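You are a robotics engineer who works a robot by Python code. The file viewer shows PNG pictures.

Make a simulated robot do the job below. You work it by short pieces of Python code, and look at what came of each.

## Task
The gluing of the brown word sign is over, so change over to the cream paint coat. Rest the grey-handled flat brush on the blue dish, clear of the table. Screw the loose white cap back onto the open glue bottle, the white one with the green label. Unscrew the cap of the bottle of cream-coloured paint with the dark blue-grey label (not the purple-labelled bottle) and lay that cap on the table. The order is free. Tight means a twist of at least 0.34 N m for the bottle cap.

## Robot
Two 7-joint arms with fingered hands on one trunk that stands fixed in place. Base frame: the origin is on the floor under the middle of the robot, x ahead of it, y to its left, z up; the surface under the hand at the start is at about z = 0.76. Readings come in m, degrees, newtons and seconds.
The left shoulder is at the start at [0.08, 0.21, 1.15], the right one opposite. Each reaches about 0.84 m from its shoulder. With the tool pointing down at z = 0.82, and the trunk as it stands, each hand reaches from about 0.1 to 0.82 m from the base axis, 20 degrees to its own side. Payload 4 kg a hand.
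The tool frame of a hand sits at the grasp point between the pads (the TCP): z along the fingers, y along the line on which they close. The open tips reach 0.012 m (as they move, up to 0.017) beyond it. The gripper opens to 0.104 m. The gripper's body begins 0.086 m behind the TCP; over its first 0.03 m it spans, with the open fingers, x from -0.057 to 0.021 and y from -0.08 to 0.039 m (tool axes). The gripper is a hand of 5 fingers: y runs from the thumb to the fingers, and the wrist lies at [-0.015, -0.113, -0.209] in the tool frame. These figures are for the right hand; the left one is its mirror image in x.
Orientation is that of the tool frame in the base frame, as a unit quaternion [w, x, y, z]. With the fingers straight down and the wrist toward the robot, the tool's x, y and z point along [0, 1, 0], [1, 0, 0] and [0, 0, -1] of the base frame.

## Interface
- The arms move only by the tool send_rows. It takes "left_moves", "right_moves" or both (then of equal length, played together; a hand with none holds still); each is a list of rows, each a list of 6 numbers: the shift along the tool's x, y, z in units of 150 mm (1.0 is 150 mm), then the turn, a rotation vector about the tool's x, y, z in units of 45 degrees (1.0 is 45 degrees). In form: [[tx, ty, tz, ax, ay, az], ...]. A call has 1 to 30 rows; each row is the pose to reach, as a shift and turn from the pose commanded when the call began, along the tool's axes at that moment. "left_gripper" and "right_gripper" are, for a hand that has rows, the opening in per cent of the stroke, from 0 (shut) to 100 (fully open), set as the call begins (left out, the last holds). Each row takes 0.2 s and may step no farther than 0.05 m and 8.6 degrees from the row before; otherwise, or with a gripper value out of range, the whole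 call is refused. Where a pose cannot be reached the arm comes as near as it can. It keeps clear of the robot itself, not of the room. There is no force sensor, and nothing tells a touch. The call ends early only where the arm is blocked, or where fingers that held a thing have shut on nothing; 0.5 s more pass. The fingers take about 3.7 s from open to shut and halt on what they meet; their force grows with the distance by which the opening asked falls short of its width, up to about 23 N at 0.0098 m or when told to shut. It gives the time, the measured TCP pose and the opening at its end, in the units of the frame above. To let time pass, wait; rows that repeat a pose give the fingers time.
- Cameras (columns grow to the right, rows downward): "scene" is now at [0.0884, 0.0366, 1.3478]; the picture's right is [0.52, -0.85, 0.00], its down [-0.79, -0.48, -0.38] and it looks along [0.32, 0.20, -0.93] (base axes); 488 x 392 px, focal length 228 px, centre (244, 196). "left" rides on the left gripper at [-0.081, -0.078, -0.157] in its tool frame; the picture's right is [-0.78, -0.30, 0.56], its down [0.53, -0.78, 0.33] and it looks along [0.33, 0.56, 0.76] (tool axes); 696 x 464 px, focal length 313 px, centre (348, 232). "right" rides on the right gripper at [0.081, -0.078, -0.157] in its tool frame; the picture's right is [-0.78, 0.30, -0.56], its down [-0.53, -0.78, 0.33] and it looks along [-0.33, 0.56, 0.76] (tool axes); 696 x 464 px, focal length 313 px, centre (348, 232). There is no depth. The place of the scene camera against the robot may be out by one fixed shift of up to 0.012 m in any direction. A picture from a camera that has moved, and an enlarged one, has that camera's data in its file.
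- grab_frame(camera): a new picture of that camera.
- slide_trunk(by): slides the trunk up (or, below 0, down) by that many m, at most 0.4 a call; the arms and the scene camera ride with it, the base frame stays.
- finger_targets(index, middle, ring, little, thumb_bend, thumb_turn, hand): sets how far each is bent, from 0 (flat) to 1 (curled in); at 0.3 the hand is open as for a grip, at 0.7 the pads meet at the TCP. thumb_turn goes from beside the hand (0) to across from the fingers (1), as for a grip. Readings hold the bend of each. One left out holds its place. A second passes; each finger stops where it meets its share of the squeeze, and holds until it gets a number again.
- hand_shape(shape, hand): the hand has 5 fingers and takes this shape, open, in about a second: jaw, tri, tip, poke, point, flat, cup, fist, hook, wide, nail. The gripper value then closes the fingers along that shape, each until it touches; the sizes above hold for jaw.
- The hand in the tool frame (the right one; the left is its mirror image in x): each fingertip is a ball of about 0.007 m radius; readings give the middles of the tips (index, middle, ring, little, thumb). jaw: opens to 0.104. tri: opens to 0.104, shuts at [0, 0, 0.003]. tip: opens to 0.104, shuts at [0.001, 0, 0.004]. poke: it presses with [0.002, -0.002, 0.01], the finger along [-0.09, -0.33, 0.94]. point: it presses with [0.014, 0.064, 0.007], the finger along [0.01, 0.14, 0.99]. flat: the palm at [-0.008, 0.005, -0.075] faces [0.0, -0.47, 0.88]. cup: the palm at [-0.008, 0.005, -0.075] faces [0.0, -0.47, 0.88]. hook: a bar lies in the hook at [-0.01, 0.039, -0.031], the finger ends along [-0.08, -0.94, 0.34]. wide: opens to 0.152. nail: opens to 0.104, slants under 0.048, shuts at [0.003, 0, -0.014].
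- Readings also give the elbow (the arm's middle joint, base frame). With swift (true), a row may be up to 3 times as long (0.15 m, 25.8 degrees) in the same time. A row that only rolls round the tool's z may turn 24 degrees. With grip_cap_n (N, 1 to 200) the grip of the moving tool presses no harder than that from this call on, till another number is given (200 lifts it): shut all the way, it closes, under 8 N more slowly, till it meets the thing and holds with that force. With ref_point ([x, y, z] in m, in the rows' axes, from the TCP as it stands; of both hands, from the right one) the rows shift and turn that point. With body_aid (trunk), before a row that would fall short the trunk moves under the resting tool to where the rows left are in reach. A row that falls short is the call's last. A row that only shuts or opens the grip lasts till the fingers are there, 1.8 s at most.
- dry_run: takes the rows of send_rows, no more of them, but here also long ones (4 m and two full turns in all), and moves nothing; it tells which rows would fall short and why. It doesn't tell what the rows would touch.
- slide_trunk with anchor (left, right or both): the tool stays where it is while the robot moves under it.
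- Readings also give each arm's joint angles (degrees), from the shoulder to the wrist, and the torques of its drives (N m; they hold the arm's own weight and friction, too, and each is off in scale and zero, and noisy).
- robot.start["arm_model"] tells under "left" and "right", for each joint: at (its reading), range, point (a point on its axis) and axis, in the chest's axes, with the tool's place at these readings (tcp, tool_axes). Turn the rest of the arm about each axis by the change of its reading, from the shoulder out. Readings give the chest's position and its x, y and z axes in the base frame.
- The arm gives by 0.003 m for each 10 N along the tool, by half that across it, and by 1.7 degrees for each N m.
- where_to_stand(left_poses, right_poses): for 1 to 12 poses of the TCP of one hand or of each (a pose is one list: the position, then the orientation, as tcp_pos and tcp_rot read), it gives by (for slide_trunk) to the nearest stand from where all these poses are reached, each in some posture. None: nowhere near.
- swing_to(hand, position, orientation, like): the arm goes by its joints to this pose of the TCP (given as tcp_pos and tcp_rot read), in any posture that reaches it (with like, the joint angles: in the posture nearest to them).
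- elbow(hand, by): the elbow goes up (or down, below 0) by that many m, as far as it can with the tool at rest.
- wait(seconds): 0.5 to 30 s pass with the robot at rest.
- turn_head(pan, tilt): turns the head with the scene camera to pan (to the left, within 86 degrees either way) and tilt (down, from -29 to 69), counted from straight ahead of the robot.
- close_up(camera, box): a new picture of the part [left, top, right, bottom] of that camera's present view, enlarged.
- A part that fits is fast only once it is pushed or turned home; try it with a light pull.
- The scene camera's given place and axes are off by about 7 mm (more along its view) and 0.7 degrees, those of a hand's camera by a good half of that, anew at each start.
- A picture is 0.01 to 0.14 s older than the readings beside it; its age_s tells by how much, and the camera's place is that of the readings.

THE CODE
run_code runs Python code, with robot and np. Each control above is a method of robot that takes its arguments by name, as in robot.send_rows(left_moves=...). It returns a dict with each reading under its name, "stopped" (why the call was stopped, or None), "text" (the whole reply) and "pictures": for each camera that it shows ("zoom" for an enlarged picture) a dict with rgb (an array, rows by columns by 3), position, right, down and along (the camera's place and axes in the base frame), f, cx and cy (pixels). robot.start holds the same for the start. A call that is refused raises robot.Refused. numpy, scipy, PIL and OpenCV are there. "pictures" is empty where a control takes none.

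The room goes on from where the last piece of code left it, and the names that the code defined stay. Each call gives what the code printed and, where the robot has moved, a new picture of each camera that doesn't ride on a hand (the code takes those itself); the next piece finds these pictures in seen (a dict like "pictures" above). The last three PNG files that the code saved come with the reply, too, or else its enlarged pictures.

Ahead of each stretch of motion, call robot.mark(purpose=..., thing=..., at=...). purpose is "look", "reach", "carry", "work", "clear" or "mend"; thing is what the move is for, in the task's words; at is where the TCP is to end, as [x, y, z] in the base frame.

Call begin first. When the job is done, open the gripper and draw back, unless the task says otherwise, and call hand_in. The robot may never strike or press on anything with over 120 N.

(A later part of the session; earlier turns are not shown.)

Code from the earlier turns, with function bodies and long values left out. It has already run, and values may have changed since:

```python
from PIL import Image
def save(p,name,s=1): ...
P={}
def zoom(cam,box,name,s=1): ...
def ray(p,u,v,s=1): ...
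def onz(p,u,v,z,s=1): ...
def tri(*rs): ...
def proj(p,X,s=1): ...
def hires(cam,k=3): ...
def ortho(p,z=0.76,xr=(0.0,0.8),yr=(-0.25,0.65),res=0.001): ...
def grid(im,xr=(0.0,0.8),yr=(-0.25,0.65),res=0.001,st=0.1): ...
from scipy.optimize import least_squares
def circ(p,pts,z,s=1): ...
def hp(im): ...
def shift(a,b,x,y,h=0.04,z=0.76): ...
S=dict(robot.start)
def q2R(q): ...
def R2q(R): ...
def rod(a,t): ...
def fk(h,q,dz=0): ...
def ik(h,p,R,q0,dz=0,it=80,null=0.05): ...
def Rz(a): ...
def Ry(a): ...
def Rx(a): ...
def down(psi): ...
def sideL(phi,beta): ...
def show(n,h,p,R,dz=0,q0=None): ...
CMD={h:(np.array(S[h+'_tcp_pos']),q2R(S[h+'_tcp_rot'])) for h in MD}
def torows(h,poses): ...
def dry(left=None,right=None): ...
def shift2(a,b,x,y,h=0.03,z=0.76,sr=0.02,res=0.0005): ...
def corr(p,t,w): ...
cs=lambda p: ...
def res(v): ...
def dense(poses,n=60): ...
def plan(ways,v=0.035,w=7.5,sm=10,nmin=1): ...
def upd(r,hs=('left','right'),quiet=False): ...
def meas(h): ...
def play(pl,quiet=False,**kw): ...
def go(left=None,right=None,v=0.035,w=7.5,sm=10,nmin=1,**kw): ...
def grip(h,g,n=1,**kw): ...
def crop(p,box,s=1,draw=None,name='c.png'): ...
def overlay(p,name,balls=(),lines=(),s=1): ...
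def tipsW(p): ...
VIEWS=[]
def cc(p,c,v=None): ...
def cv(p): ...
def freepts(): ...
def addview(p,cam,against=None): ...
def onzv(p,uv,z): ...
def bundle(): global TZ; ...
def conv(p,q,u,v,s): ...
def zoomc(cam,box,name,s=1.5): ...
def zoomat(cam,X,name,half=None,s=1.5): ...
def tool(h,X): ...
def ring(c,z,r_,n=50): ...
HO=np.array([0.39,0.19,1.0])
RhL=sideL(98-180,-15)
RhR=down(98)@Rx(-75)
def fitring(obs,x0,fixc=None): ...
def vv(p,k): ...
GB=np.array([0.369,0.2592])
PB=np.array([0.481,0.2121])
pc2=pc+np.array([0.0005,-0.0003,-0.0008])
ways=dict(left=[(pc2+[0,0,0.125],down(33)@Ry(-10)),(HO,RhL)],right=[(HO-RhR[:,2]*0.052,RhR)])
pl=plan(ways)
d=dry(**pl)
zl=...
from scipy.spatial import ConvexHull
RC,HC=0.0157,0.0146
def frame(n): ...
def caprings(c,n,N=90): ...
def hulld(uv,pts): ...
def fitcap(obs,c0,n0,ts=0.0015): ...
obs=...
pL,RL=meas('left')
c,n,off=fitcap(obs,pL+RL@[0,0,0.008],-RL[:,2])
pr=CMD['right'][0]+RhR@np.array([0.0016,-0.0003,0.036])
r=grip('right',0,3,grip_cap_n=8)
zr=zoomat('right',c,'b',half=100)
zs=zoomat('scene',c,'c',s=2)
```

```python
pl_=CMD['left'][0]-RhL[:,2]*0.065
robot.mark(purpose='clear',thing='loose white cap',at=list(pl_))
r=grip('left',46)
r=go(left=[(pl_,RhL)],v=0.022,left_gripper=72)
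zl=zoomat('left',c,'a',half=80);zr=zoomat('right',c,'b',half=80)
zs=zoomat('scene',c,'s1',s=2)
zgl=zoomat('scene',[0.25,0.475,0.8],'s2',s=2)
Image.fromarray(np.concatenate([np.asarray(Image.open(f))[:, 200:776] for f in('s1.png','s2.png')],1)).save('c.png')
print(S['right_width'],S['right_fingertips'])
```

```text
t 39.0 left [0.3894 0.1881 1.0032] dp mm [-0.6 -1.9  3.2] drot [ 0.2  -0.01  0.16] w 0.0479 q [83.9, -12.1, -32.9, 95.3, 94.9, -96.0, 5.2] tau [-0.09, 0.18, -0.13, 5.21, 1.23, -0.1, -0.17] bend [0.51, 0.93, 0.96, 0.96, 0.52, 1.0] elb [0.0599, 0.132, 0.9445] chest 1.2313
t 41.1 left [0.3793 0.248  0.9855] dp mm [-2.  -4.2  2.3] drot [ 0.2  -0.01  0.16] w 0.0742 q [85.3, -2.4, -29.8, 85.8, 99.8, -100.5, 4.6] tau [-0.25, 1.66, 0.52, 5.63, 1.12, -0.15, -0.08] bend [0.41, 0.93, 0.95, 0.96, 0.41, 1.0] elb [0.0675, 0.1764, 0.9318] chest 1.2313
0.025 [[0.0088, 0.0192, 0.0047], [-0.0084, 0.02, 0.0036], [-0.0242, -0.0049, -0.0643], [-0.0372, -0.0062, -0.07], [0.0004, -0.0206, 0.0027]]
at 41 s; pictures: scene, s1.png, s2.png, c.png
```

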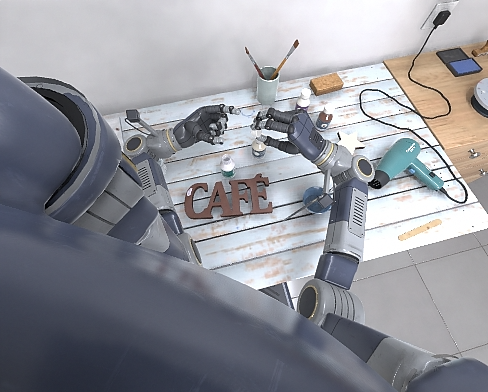

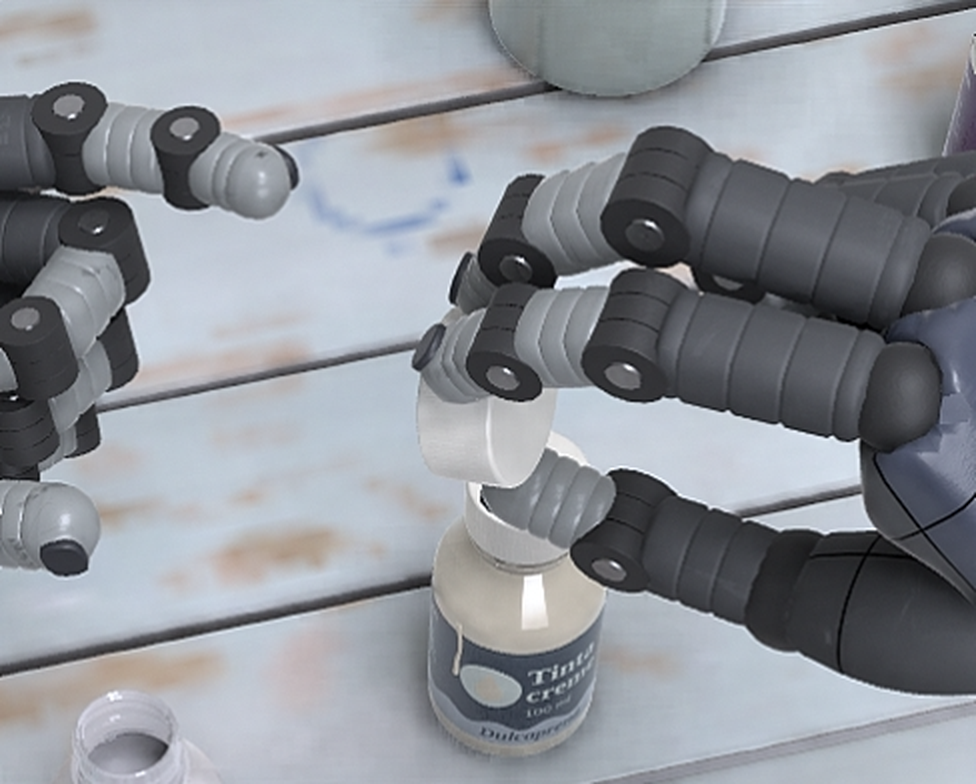

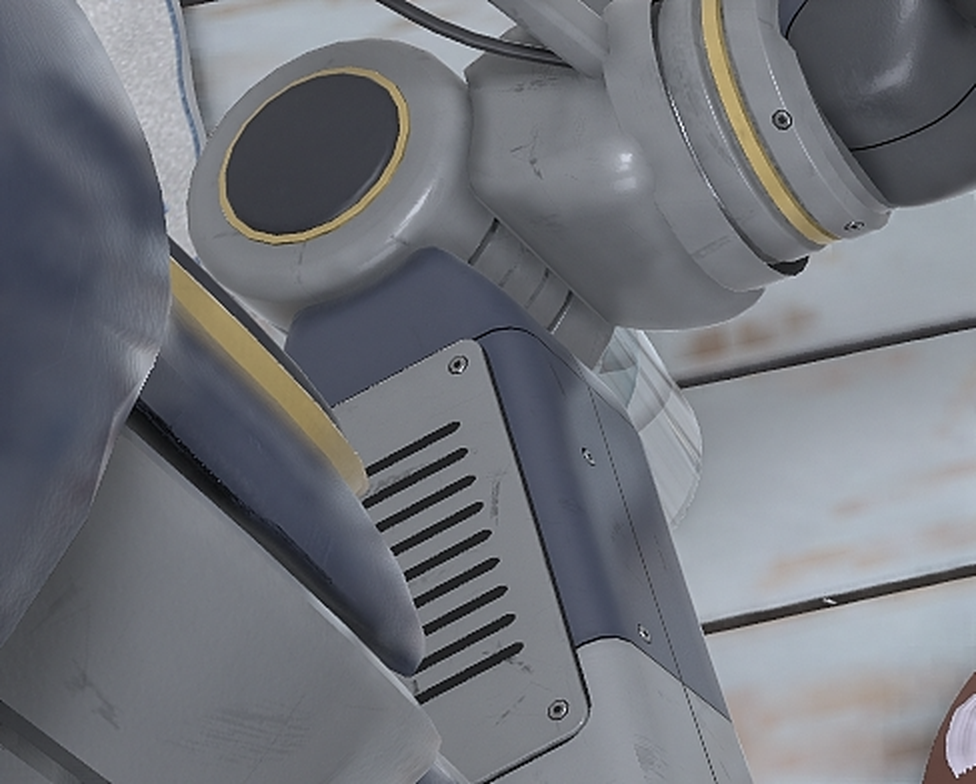

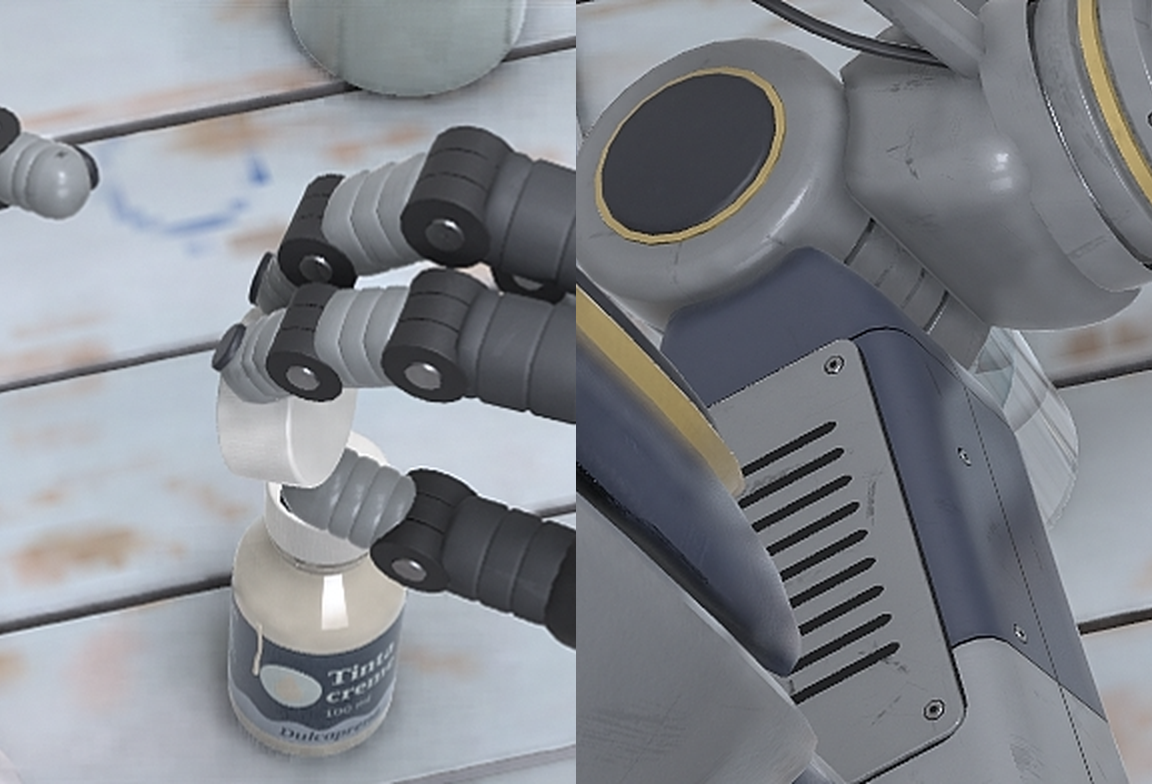

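```python
ims=[];CG=[]
for k in (0,3,1):
    p=cv(VIEWS[k]);u,v=proj(p,[0.25,0.475,0.80]).astype(int);hw=80 if k!=1 else 160
    v=min(v,p['rgb'].shape[0]-hw)
    q=crop(p,[u-hw,v-hw,u+hw,v+hw],240/hw);CG.append(q);ims.append(q['rgb'])
Image.fromarray(np.concatenate(ims,1)).save('g.png')
save(zl,'a.png',1.5);save(zr,'b.png',1.5)
print(fk('left',S['left_joint angles'],0.081)[2])
```

```text
[[0.0805 0.2101 1.3013]
 [0.0805 0.21   1.2313]
 [0.0802 0.2063 1.1413]
 [0.0681 0.1811 0.9322]
 [0.1232 0.2617 0.9417]
 [0.2383 0.4286 0.9194]
 [0.2876 0.381  0.9338]]
at 41 s; pictures: g.png, a.png, b.png
```

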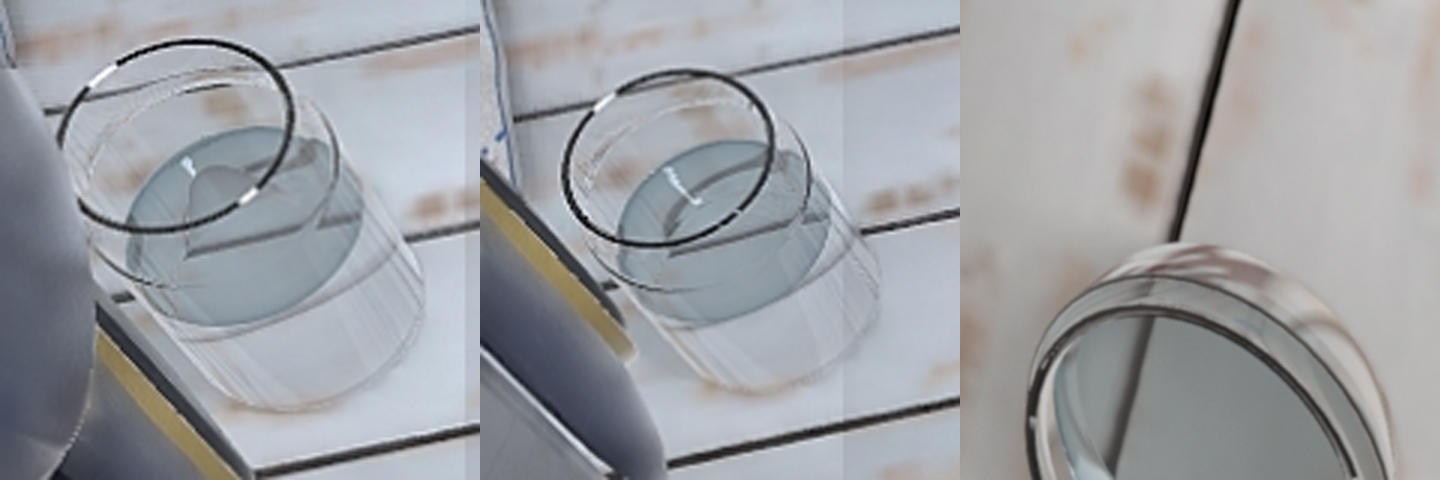

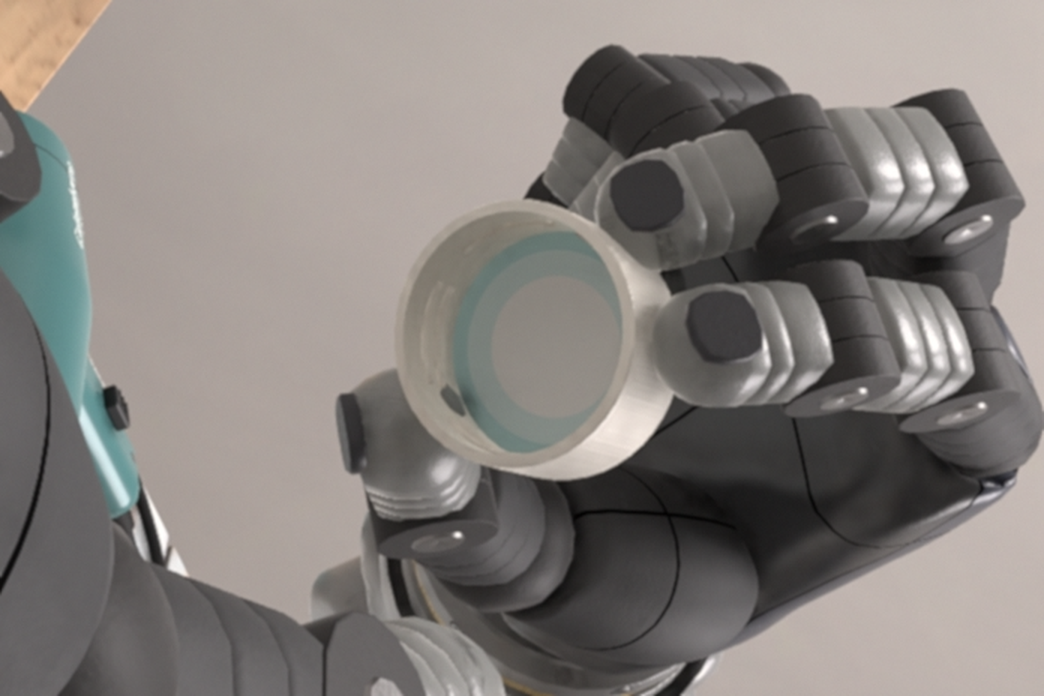

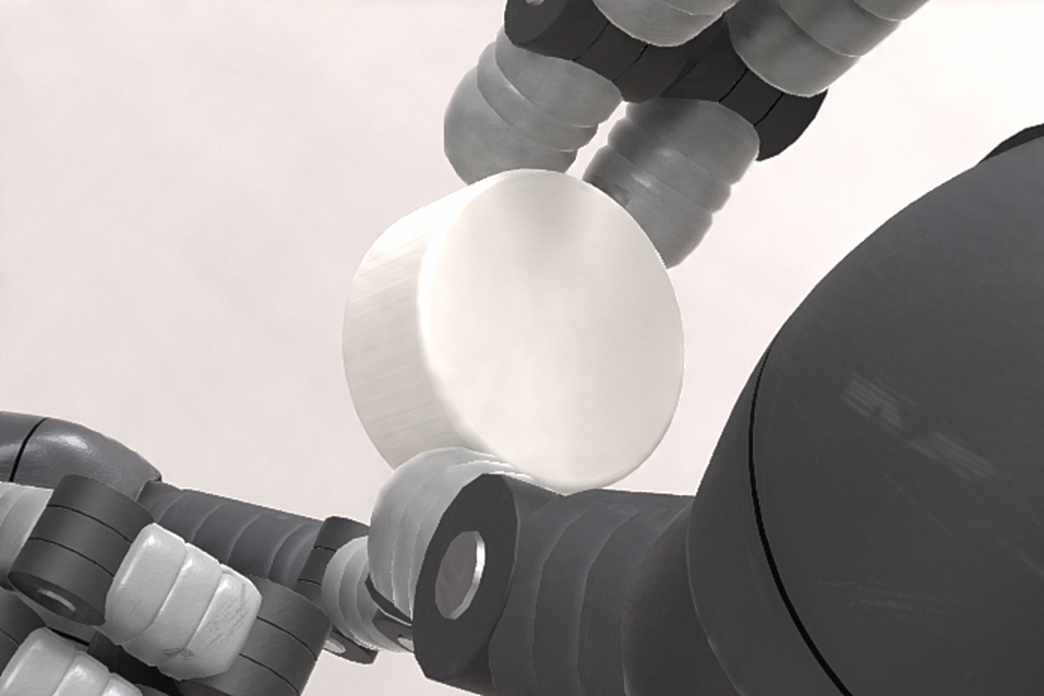

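```python
jar=fitring([(CG[0],[(195,39),(296,112),(155,234),(57,150),(100,75),(250,198)],1),(CG[1],[(210,68),(297,140),(172,248),(81,175),(122,100),(258,217)],1),(CG[2],[(180,303),(66,425),(100,340),(320,365),(400,475)],1)],[0.25,0.475,0.85,0.035]);print('jar',jar)
print('jar base',circ(CG[0],[(426,290),(400,360),(340,400),(280,412),(225,392)],0.762))
obs=[(zl,1.5,[(395,335),(420,250),(520,199),(575,212),(640,446),(570,480),(520,473),(430,432)],[(395,335),(420,250),(520,199),(636,320),(612,410),(550,458),(500,467),(430,432),(610,245)]),
     (zr,1.5,[(533,168),(610,196),(665,262),(685,350),(660,440),(600,486),(342,340),(355,270),(400,218),(460,190),(365,430)],None)]
pR,RR=meas('right')
c,n,off=fitcap(obs,pR+RR@[0,0,0.004],RR[:,2])
print('in right',tool('right',c+off[1]),tool('right',c),RR.T@n)
JAR=jar[0]
def jard(X):
    X=np.atleast_2d(X);dr=np.linalg.norm(X[:,:2]-JAR[:2],axis=1)-0.038;dz=X[:,2]-JAR[2]
    return np.hypot(np.maximum(dr,0),np.maximum(dz,0)).min()
def armclear(q,dz=0.081):
    p,R,pts,axs=fk('left',q,dz);t=np.linspace(0,1,20)[:,None]
    return dict(fore=jard(pts[4]*(1-t)+pts[5]*t)-0.05,wrist=jard(pts[5]+axs[5]*(t-.5)*0.06)-0.04,block=jard(pts[5]*(1-t)+(pts[6]+(pts[6]-pts[5])*0.3)*t)-0.045)
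ql=np.array(S['left_joint angles']);print('now',armclear(ql))
for B,phis in ((GB,(-55,-65,-110,-120,-130)),(PB,(-95,-105,-115,-125))):
  for phi in phis:
    for beta in (28,34):
        q,e,pts,m=ik('left',np.array([*B,0.804]),sideL(phi,beta),ql,0.081,100,0.02)
        print(B,phi,beta,np.round(q),round(e,3),{k:round(v,3) for k,v in armclear(q).items()},pts[3].round(2),pts[5].round(2))
```

```text
jar (array([0.2517, 0.4702, 0.8548, 0.0338]), 0.00033)
jar base (array([0.2521, 0.4703]), np.float64(0.0382), np.float64(0.00031))
rms px 0.9911888405455789 offs mm [ 0.7  0.7  0.5 -0.7 -0.7 -0.5] sd deg [0.8482 0.7784]
in right [-0.0003  0.0009  0.0043] [-0.0011  0.0015  0.0048] [-0.0082  0.0118  0.9999]
now {'fore': np.float64(0.01484865656063919), 'wrist': np.float64(-0.0031157163785806644), 'block': np.float64(0.019848656560639194)}
[0.369  0.2592] -55 28 [ 72. -22.  -8.  94.  68. -73. -30.] 0.0 {'fore': np.float64(0.064), 'wrist': np.float64(0.074), 'block': np.float64(0.054)} [0.04 0.09 0.96] [0.17 0.35 0.89]
[0.369  0.2592] -55 34 [ 72. -23. -10.  99.  63. -70. -29.] 0.0 {'fore': np.float64(0.074), 'wrist': np.float64(0.083), 'block': np.float64(0.061)} [0.04 0.08 0.96] [0.17 0.34 0.91]
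[0.369  0.2592] -65 28 [ 72. -14.  -9.  89.  67. -82. -30.] 0.0 {'fore': np.float64(0.028), 'wrist': np.float64(0.037), 'block': np.float64(0.025)} [0.05 0.12 0.95] [0.19 0.39 0.89]
[0.369  0.2592] -65 34 [ 72. -16. -11.  94.  62. -79. -30.] 0.0 {'fore': np.float64(0.042), 'wrist': np.float64(0.046), 'block': np.float64(0.037)} [0.05 0.12 0.95] [0.19 0.38 0.91]
[0.369  0.2592] -110 28 [  75.   20.  -43.   60.   78. -100.  -38.] 0.0 {'fore': np.float64(-0.005), 'wrist': np.float64(-0.012), 'block': np.float64(0.007)} [0.09 0.3  0.95] [0.33 0.48 0.89]
[0.369  0.2592] -110 34 [ 76.  18. -41.  66.  73. -99. -38.] 0.0 {'fore': np.float64(0.011), 'wrist': np.float64(-0.004), 'block': np.float64(0.018)} [0.09 0.29 0.94] [0.32 0.47 0.91]
[0.369  0.2592] -120 28 [  70.   29.  -50.   52.   85. -101.  -42.] 0.0 {'fore': np.float64(0.01), 'wrist': np.float64(0.026), 'block': np.float64(0.039)} [0.11 0.34 0.96] [0.37 0.48 0.89]
[0.369  0.2592] -120 34 [  72.   26.  -50.   59.   80. -100.  -42.] 0.0 {'fore': np.float64(0.022), 'wrist': np.float64(0.027), 'block': np.float64(0.044)} [0.1  0.33 0.96] [0.36 0.47 0.91]
[0.369  0.2592] -130 28 [  63.   36.  -55.   43.   91. -103.  -47.] 0.0 {'fore': np.float64(0.03), 'wrist': np.float64(0.063), 'block': np.float64(0.074)} [0.14 0.37 0.98] [0.41 0.48 0.89]
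[0.369  0.2592] -130 34 [  66.   34.  -56.   51.   86. -101.  -47.] 0.0 {'fore': np.float64(0.038), 'wrist': np.float64(0.061), 'block': np.float64(0.075)} [0.13 0.36 0.97] [0.4  0.47 0.91]
[0.481  0.2121] -95 28 [ 61.  21. -43.  60.  85. -74. -27.] 0.0 {'fore': np.float64(0.039), 'wrist': np.float64(0.055), 'block': np.float64(0.067)} [0.11 0.3  0.95] [0.38 0.41 0.89]
[0.481  0.2121] -95 34 [ 62.  19. -43.  65.  78. -73. -25.] 0.0 {'fore': np.float64(0.052), 'wrist': np.float64(0.061), 'block': np.float64(0.078)} [0.11 0.29 0.94] [0.38 0.4  0.91]
[0.481  0.2121] -105 28 [ 55.  30. -46.  49.  92. -79. -33.] 0.0 {'fore': np.float64(0.048), 'wrist': np.float64(0.084), 'block': np.float64(0.096)} [0.15 0.33 0.96] [0.42 0.43 0.89]
[0.481  0.2121] -105 34 [ 58.  28. -47.  56.  86. -77. -31.] 0.0 {'fore': np.float64(0.057), 'wrist': np.float64(0.088), 'block': np.float64(0.102)} [0.14 0.33 0.96] [0.42 0.42 0.91]
[0.481  0.2121] -115 28 [ 47.  38. -47.  36.  97. -85. -40.] 0.0 {'fore': np.float64(0.068), 'wrist': np.float64(0.118), 'block': np.float64(0.131)} [0.19 0.35 0.99] [0.46 0.43 0.89]
[0.481  0.2121] -115 34 [ 51.  36. -49.  45.  92. -82. -38.] 0.0 {'fore': np.float64(0.072), 'wrist': np.float64(0.12), 'block': np.float64(0.134)} [0.17 0.35 0.98] [0.46 0.42 0.91]
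[0.481  0.2121] -125 28 [ 37.  47. -46.  19. 100. -92. -50.] 0.0 {'fore': np.float64(0.103), 'wrist': np.float64(0.154), 'block': np.float64(0.169)} [0.24 0.35 1.02] [0.5  0.43 0.89]
[0.481  0.2121] -125 34 [ 42.  44. -49.  32.  97. -88. -46.] 0.0 {'fore': np.float64(0.097), 'wrist': np.float64(0.154), 'block': np.float64(0.169)} [0.22 0.36 1.01] [0.49 0.43 0.91]
at 41 s; pictures: none, as the robot has not moved
```

```python
CAPT=np.array([-0.0004,0.001,0.0044])
RgL=sideL(-128,30);fw=np.array([np.cos(np.radians(-128)),np.sin(np.radians(-128)),0])
OFFL=np.array([0.0012,0.0027,-0.0023])
pg=np.array([*GB,0.8045])-fw*0.001
pre=pg-RgL[:,2]*0.05+OFFL
ways=dict(left=[([0.395,0.275,0.955],sideL(-100,15)),([0.41,0.31,0.87],RgL),(pre,RgL)],
          right=[([0.388,0.172,0.99],down(108)@Rx(-45)),([0.38,0.20,0.95],down(122)@Rx(-12)),([*GB,0.90],down(130))])
pl=plan(ways);print(len(pl['left']))
q=ql
for p_,R_ in pl['left']:
    q,e,pts,m=ik('left',p_,R_,q,0.081,30,0.02);print({k:round(float(v),3) for k,v in armclear(q).items()},pts[5].round(3),round(m))
d=dry(left=pl['left']+[(pg+OFFL,RgL)]*5,right=pl['right']+[([*GB,0.88],down(130))]+[([*GB,0.85],down(a)) for a in (130,80,30,-10)])
```

```text
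13
{'fore': 0.018, 'wrist': -0.002, 'block': 0.023} [0.25  0.444 0.922] 14
{'fore': 0.033, 'wrist': 0.013, 'block': 0.038} [0.265 0.462 0.938] 13
{'fore': 0.05, 'wrist': 0.03, 'block': 0.055} [0.281 0.477 0.955] 12
{'fore': 0.063, 'wrist': 0.048, 'block': 0.072} [0.299 0.489 0.972] 11
{'fore': 0.073, 'wrist': 0.067, 'block': 0.087} [0.318 0.498 0.985] 10
{'fore': 0.076, 'wrist': 0.078, 'block': 0.094} [0.341 0.508 0.986] 9
{'fore': 0.077, 'wrist': 0.088, 'block': 0.099} [0.365 0.517 0.981] 8
{'fore': 0.079, 'wrist': 0.1, 'block': 0.106} [0.389 0.523 0.974] 8
{'fore': 0.083, 'wrist': 0.113, 'block': 0.114} [0.413 0.527 0.968] 8
{'fore': 0.086, 'wrist': 0.122, 'block': 0.119} [0.431 0.527 0.959] 8
{'fore': 0.076, 'wrist': 0.112, 'block': 0.111} [0.431 0.522 0.941] 9
{'fore': 0.066, 'wrist': 0.1, 'block': 0.103} [0.427 0.518 0.926] 11
{'fore': 0.061, 'wrist': 0.095, 'block': 0.099} [0.424 0.515 0.919] 12
every row is in reach
left fingertips at the last pose, as now bent (base frame): [[0.402, 0.23, 0.802], [0.394, 0.298, 0.82], [0.401, 0.312, 0.81], [0.408, 0.322, 0.804], [0.332, 0.286, 0.803]]
right fingertips at the last pose, as now bent (base frame): [[0.389, 0.264, 0.846], [0.387, 0.246, 0.846], [0.359, 0.235, 0.915], [0.356, 0.223, 0.92], [0.348, 0.262, 0.847]]
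at 41 s; pictures: scene
```

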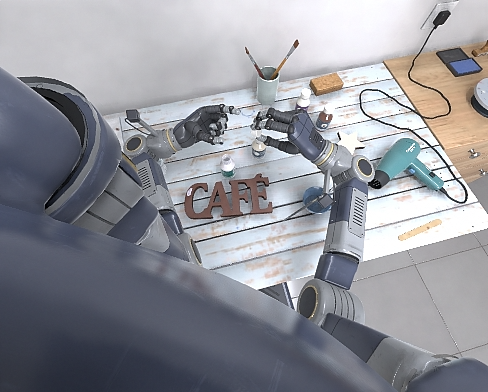

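```python
ways=dict(left=[([0.388,0.255,0.985],sideL(-86,0)),([0.397,0.278,0.95],sideL(-104,18)),([0.41,0.31,0.87],RgL),(pre,RgL)],
          right=[([0.39,0.172,1.0],down(103)@Rx(-60)),([0.388,0.172,0.985],down(110)@Rx(-40)),([0.38,0.20,0.95],down(122)@Rx(-12)),([*GB,0.895],down(130))])
pl=plan(ways)
d=dry(**pl)
if 'every row is in reach' in d['text']:
    robot.mark(purpose='reach',thing='open glue bottle',at=list(pg))
    r=upd(robot.hand_shape(shape='jaw',hand='left'),['left'])
    r=play(pl,left_gripper=68);print(r['left_fingertips'])
    zl=zoomat('left',[*GB,0.83],'a',half=150);zr=zoomat('right',[*GB,0.84],'b',half=150);zs=zoomat('scene',[0.33,0.36,0.83],'c',half=75,s=2)
```

```text
every row is in reach
left fingertips at the last pose, as now bent (base frame): [[0.429, 0.264, 0.827], [0.421, 0.332, 0.845], [0.428, 0.346, 0.835], [0.434, 0.356, 0.829], [0.359, 0.32, 0.828]]
right fingertips at the last pose, as now bent (base frame): [[0.35, 0.267, 0.891], [0.363, 0.28, 0.891], [0.391, 0.271, 0.96], [0.401, 0.278, 0.965], [0.382, 0.242, 0.892]]
t 42.0 left [0.3793 0.2481 0.9855] dp mm [-2.  -4.1  2.3] drot [ 0.14  0.02 -0.02] w 0.1016 q [85.3, -2.3, -29.8, 85.7, 99.8, -100.5, 4.6] tau [0.07, 1.91, 0.67, 5.23, 1.21, -0.09, -0.22] bend [0.3, 0.33, 0.35, 0.42, 0.3, 0.97] elb [0.0675, 0.1764, 0.9318] chest 1.2313
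t 45.3 left [0.3973 0.2961 0.8289] dp mm [-0.2 -0.7  1.7] drot [0.18 0.07 0.09] w 0.0723 q [59.4, 40.7, -47.8, 40.5, 88.9, -105.5, -46.3] tau [0.08, 7.32, 2.87, 4.8, 1.02, -0.46, -0.1] bend [0.43, 0.43, 0.43, 0.43, 0.42, 0.99] elb [0.1614, 0.3744, 0.9942] chest 1.2303
t 45.3 right [0.3692 0.2596 0.8955] dp mm [0.2 0.4 0.5] drot [-0.03 -0.25 -0.23] w 0.0252 q [-46.3, 57.6, -0.6, 38.9, 37.0, -91.0, -80.9] tau [-1.17, 12.03, 0.09, 6.75, 1.19, 0.28, 0.04] bend [0.61, 0.6, 1.0, 1.0, 0.61, 1.0] elb [0.2475, -0.0332, 1.0539] chest 1.2303
[[-0.0055, 0.0423, 0.0032], [0.0106, 0.0413, 0.0042], [0.0268, 0.0424, 0.0002], [0.042, 0.0438, -0.0128], [0.0001, -0.043, 0.0021]]
at 45 s; pictures: scene, a.png, b.png, c.png
```

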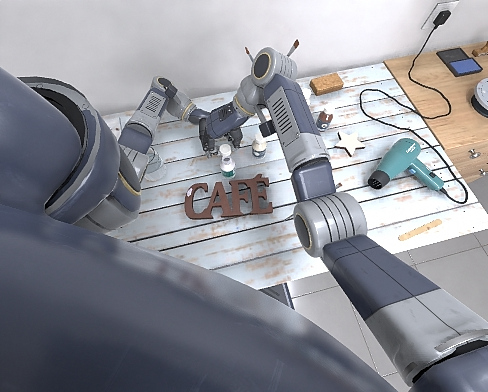

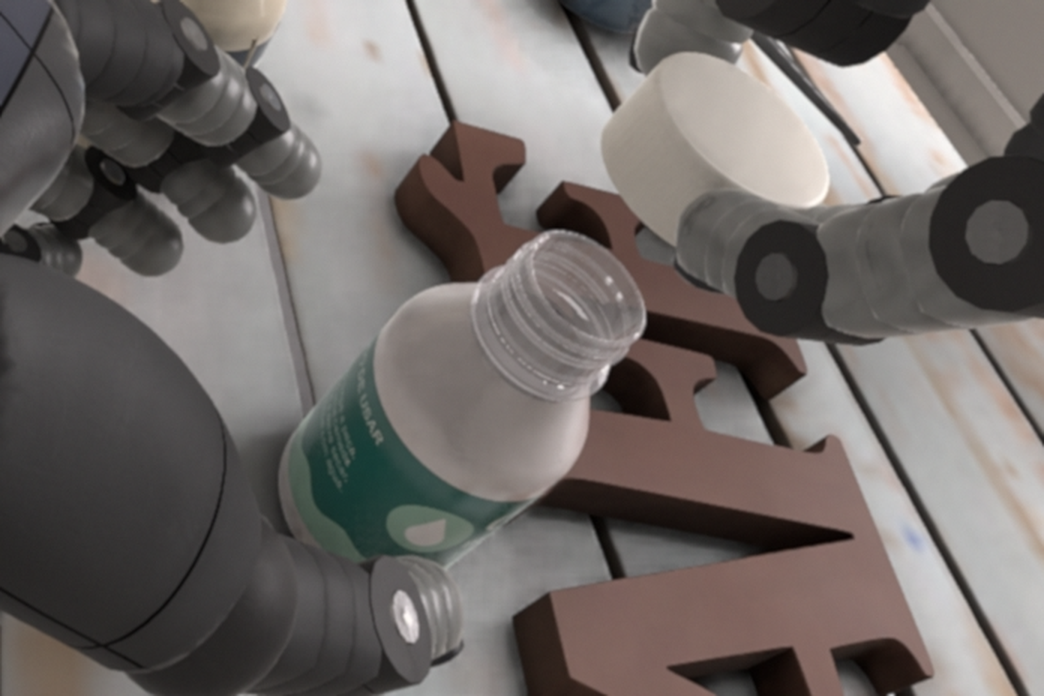

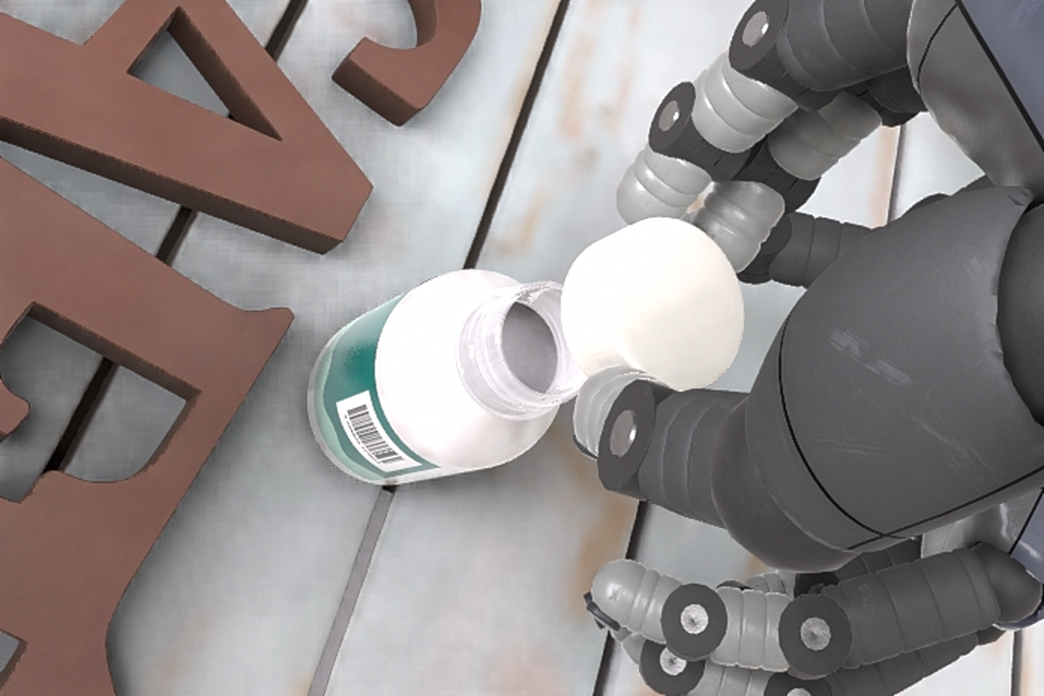

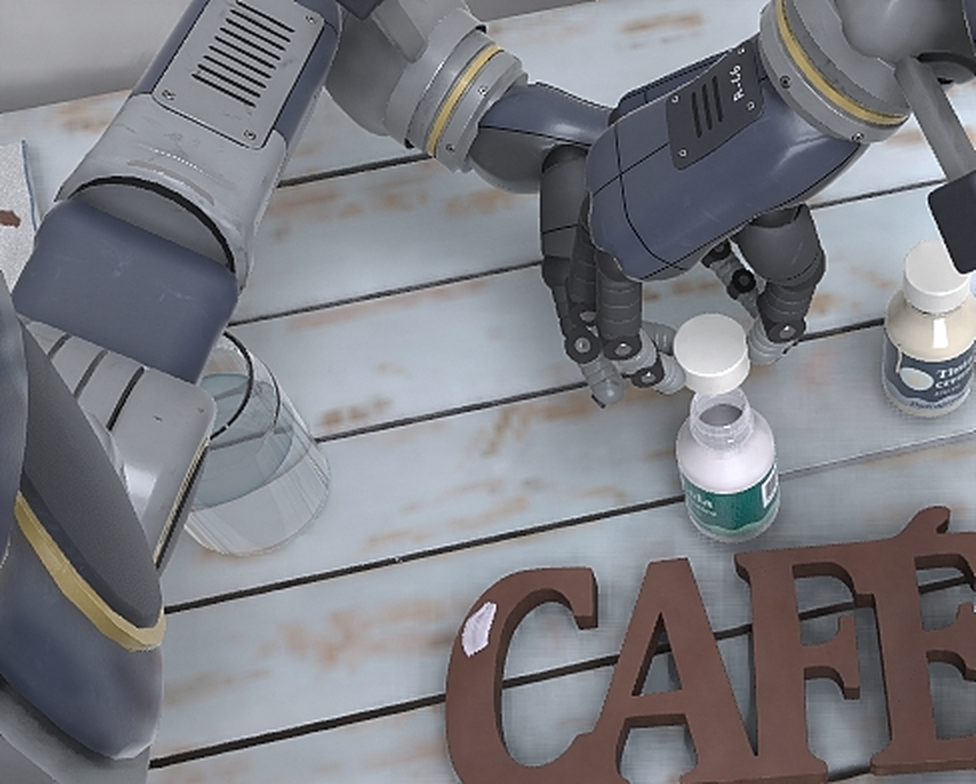

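```python
print('jar base',circ(zs,[(331,480),(318,520),(285,546),(245,556),(205,547)],0.762,2))
H4l=hires('left',3);H4r=hires('right',3)
addview(H4l,'left',[0,3,6]);addview(H4r,'right',[0,1,3,6,7]);bundle()
zl=vv(P['a'],7);zr=vv(P['b'],8);print(VIEWS[7]['dv'],VIEWS[8]['dv'])
print('label top',fitring([(zl,[(374,360),(385,415),(420,465),(470,494),(520,502)],1.5),(zr,[(395,305),(374,370),(385,420),(410,450),(440,467)],1.5)],[*GB,0.811,0.023]))
print('collar',fitring([(zl,[(472,310),(485,355),(520,390),(560,402),(600,385)],1.5),(zr,[(480,305),(457,355),(470,395),(520,420)],1.5)],[*GB,0.835,0.014]))
print('mouth',circ(zl,[(560,229),(646,315),(610,347),(527,265),(620,262),(555,320)],0.851,1.5))
print(tool('left',[*GB,0.8045]))
```

```text
jar base (array([0.2518, 0.4696]), np.float64(0.0382), np.float64(0.00029))
match 0 7 28
match 3 7 35
match 6 7 1
match 0 8 22
match 1 8 4
match 3 8 23
match 6 8 3
match 7 8 2
scene [ 0.0087  0.0047  0.0105  0.0065 -0.0045  0.0075] sd [0.001  0.0009 0.0012 0.0013 0.0016 0.0016]
left [-0.0005  0.0008 -0.0007 -0.005  -0.003  -0.0025] sd [0.0007 0.0008 0.0008 0.0011 0.0012 0.0013]
right [-0.0036  0.0017 -0.0054  0.0018 -0.0004 -0.0021] sd [0.0007 0.0006 0.0008 0.0011 0.0011 0.0012]
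TZ 0.7593880564135673 0.000918393469891881 med res 0.07292560321954185 mm
[-0.      0.0004  0.0006  0.0003  0.0011 -0.0007] [-0.0003 -0.0003 -0.0005 -0.0002  0.0007 -0.0002]
label top (array([0.3679, 0.2583, 0.8113, 0.0232]), 0.00028)
collar (array([0.3683, 0.2592, 0.8361, 0.0147]), 0.0006)
mouth (array([0.3675, 0.2578]), np.float64(0.0127), np.float64(0.00017))
[-0.0022  0.0004  0.0525]
at 45 s; pictures: 213_zoom.png, 214_zoom.png, 215_zoom.png
```

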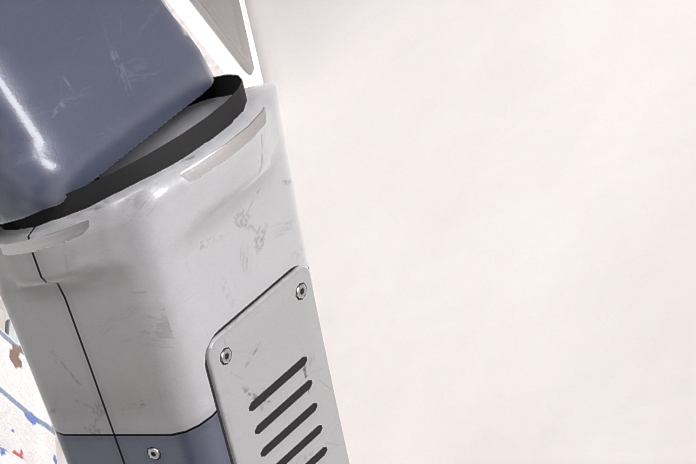

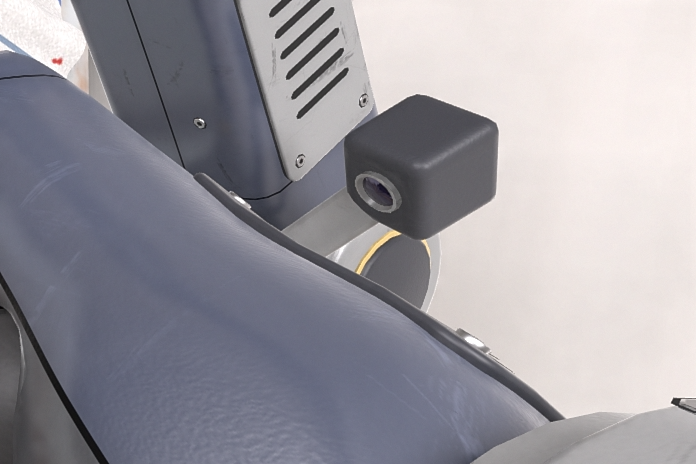

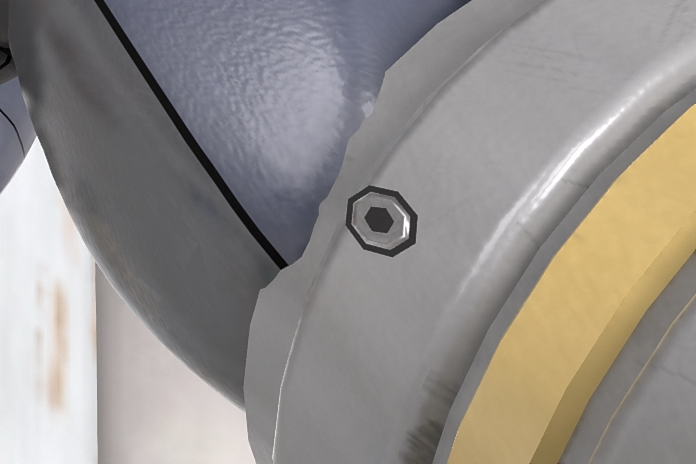

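```python
GB=np.array([0.368,0.2584])
OFFL=np.array([0.0002,0.0004,-0.0021])
pg=np.array([*GB,0.8045])-fw*0.001
robot.mark(purpose='reach',thing='open glue bottle',at=list(pg))
r=go(left=[(pg+OFFL,RgL)],v=0.018)
zl=zoomat('left',[*GB,0.82],'a',half=130)
print(tool('left',[*GB,0.8045]))
if np.linalg.norm(tool('left',[*GB,0.8045]))<0.004:
    r=grip('left',0,4,grip_cap_n=200);print(r['left_fingertips'])
zl=zoomat('left',[*GB,0.83],'b',half=150);zr=zoomat('right',[*GB,0.83],'c',half=110)
```

```text
t 46.7 left [0.3676 0.2573 0.8044] dp mm [-1.2 -2.3  2. ] drot [ 0.11 -0.14  0.03] w 0.0723 q [64.7, 31.5, -49.7, 49.9, 84.1, -103.8, -45.1] tau [0.54, 5.64, 2.9, 4.71, 0.93, -0.44, -0.09] bend [0.43, 0.43, 0.43, 0.43, 0.42, 0.99] elb [0.1306, 0.3495, 0.9686] chest 1.2303
[ 0.0005 -0.0004 -0.001 ]
t 49.2 left [0.3676 0.2571 0.8047] dp mm [-1.2 -2.5  2.3] drot [ 0.11 -0.14  0.03] w 0.0344 q [64.7, 31.6, -49.7, 49.9, 84.2, -103.8, -45.1] tau [0.26, 6.27, 2.63, 4.15, 0.74, -0.37, -0.19] bend [0.58, 0.57, 0.6, 0.47, 0.55, 1.0] elb [0.1306, 0.3495, 0.9686] chest 1.2304
[[-0.0049, 0.0227, 0.0041], [0.011, 0.0242, 0.0045], [0.0283, 0.0203, 0.0003], [0.042, 0.0384, -0.0109], [-0.0007, -0.0294, 0.0028]]
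at 49 s; pictures: scene, a.png, b.png, c.png
```

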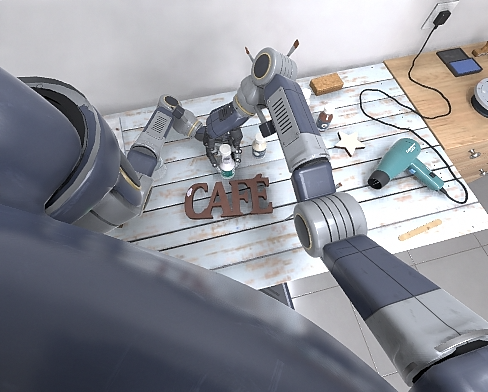

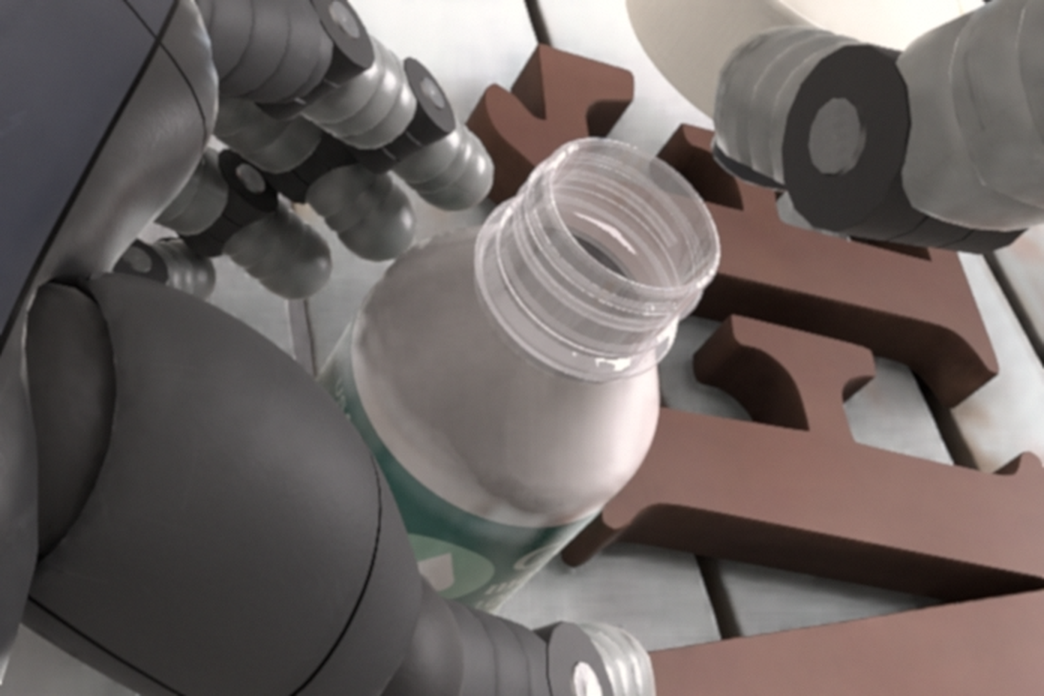

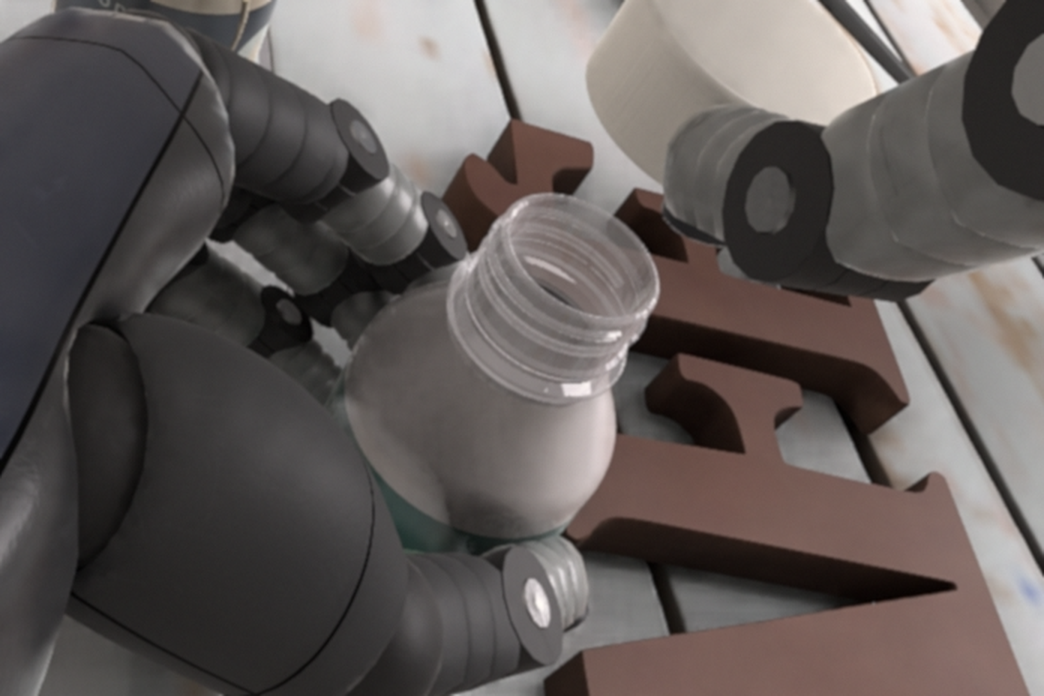

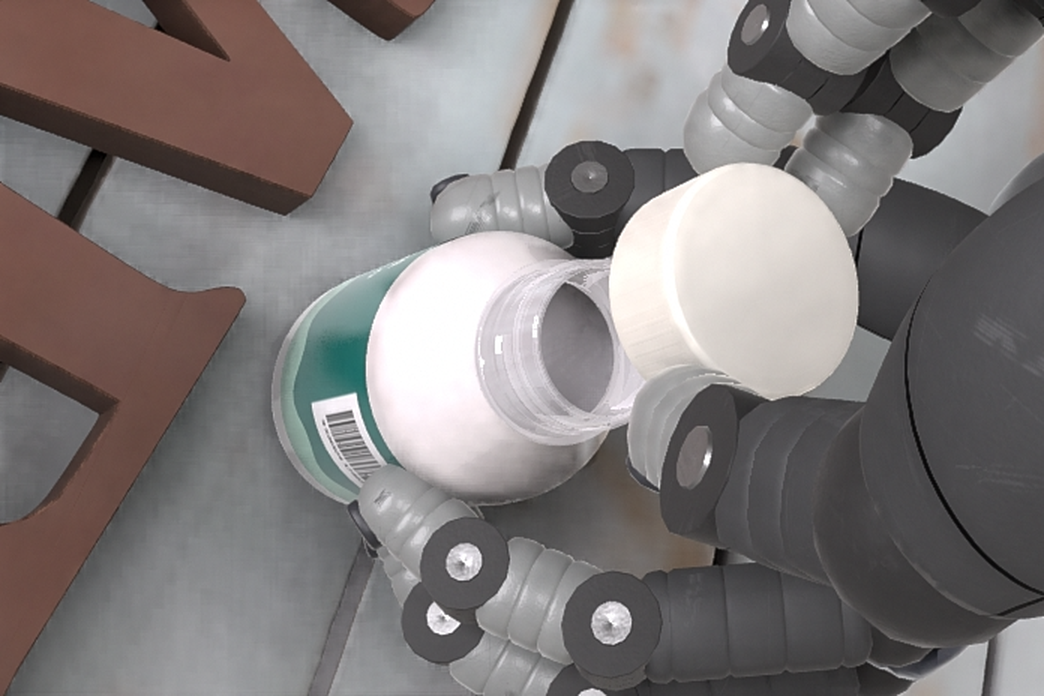

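```python
zl0=vv(P['a'],7);zl1=vv(P['b'],7);zr1=vv(P['c'],8)
print('mouth before',circ(zl0,[(595,138),(720,255),(675,303),(545,185),(680,172),(590,268)],0.851,1.5))
print('mouth after',circ(zl1,[(548,193),(660,287),(618,331),(502,233),(622,221),(542,303)],0.851,1.5))
print('collar before',circ(zl0,[(475,260),(492,315),(540,360),(605,381),(660,358)],0.835,1.5))
print('collar after',circ(zl1,[(447,300),(462,345),(505,385),(565,403),(612,385)],0.835,1.5),circ(zr1,[(500,285),(475,350),(492,405),(560,445)],0.835,1.5))
print('base before',circ(zr,[(307,395),(320,355),(322,445),(370,483),(345,327)],0.7615,1.5),'after',circ(zr1,[(271,400),(286,335),(290,460),(345,505),(320,297)],0.7615,1.5))
print('label before',circ(zr,[(395,305),(374,370),(385,420),(410,450),(440,467)],0.8113,1.5),'after',circ(zr1,[(415,258),(380,305),(366,370),(375,420),(398,464)],0.8113,1.5))
zs=zoomat('scene',[*GB,0.84],'a',s=2)
zl=zoomat('left',[*GB,0.87],'b',half=130)
```

```text
mouth before (array([0.3673, 0.2566]), np.float64(0.0131), np.float64(0.00032))
mouth after (array([0.3695, 0.2566]), np.float64(0.0132), np.float64(0.00018))
collar before (array([0.3677, 0.2571]), np.float64(0.0149), np.float64(0.0001))
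collar after (array([0.3694, 0.2561]), np.float64(0.0155), np.float64(0.00014)) (array([0.37  , 0.2604]), np.float64(0.0147), np.float64(4e-05))
base before (array([0.3682, 0.2622]), np.float64(0.017), np.float64(0.00017)) after (array([0.3661, 0.2611]), np.float64(0.0231), np.float64(4e-05))
label before (array([0.3677, 0.2564]), np.float64(0.0171), np.float64(7e-05)) after (array([0.3696, 0.2619]), np.float64(0.0249), np.float64(3e-05))
at 49 s; pictures: a.png, b.png
```

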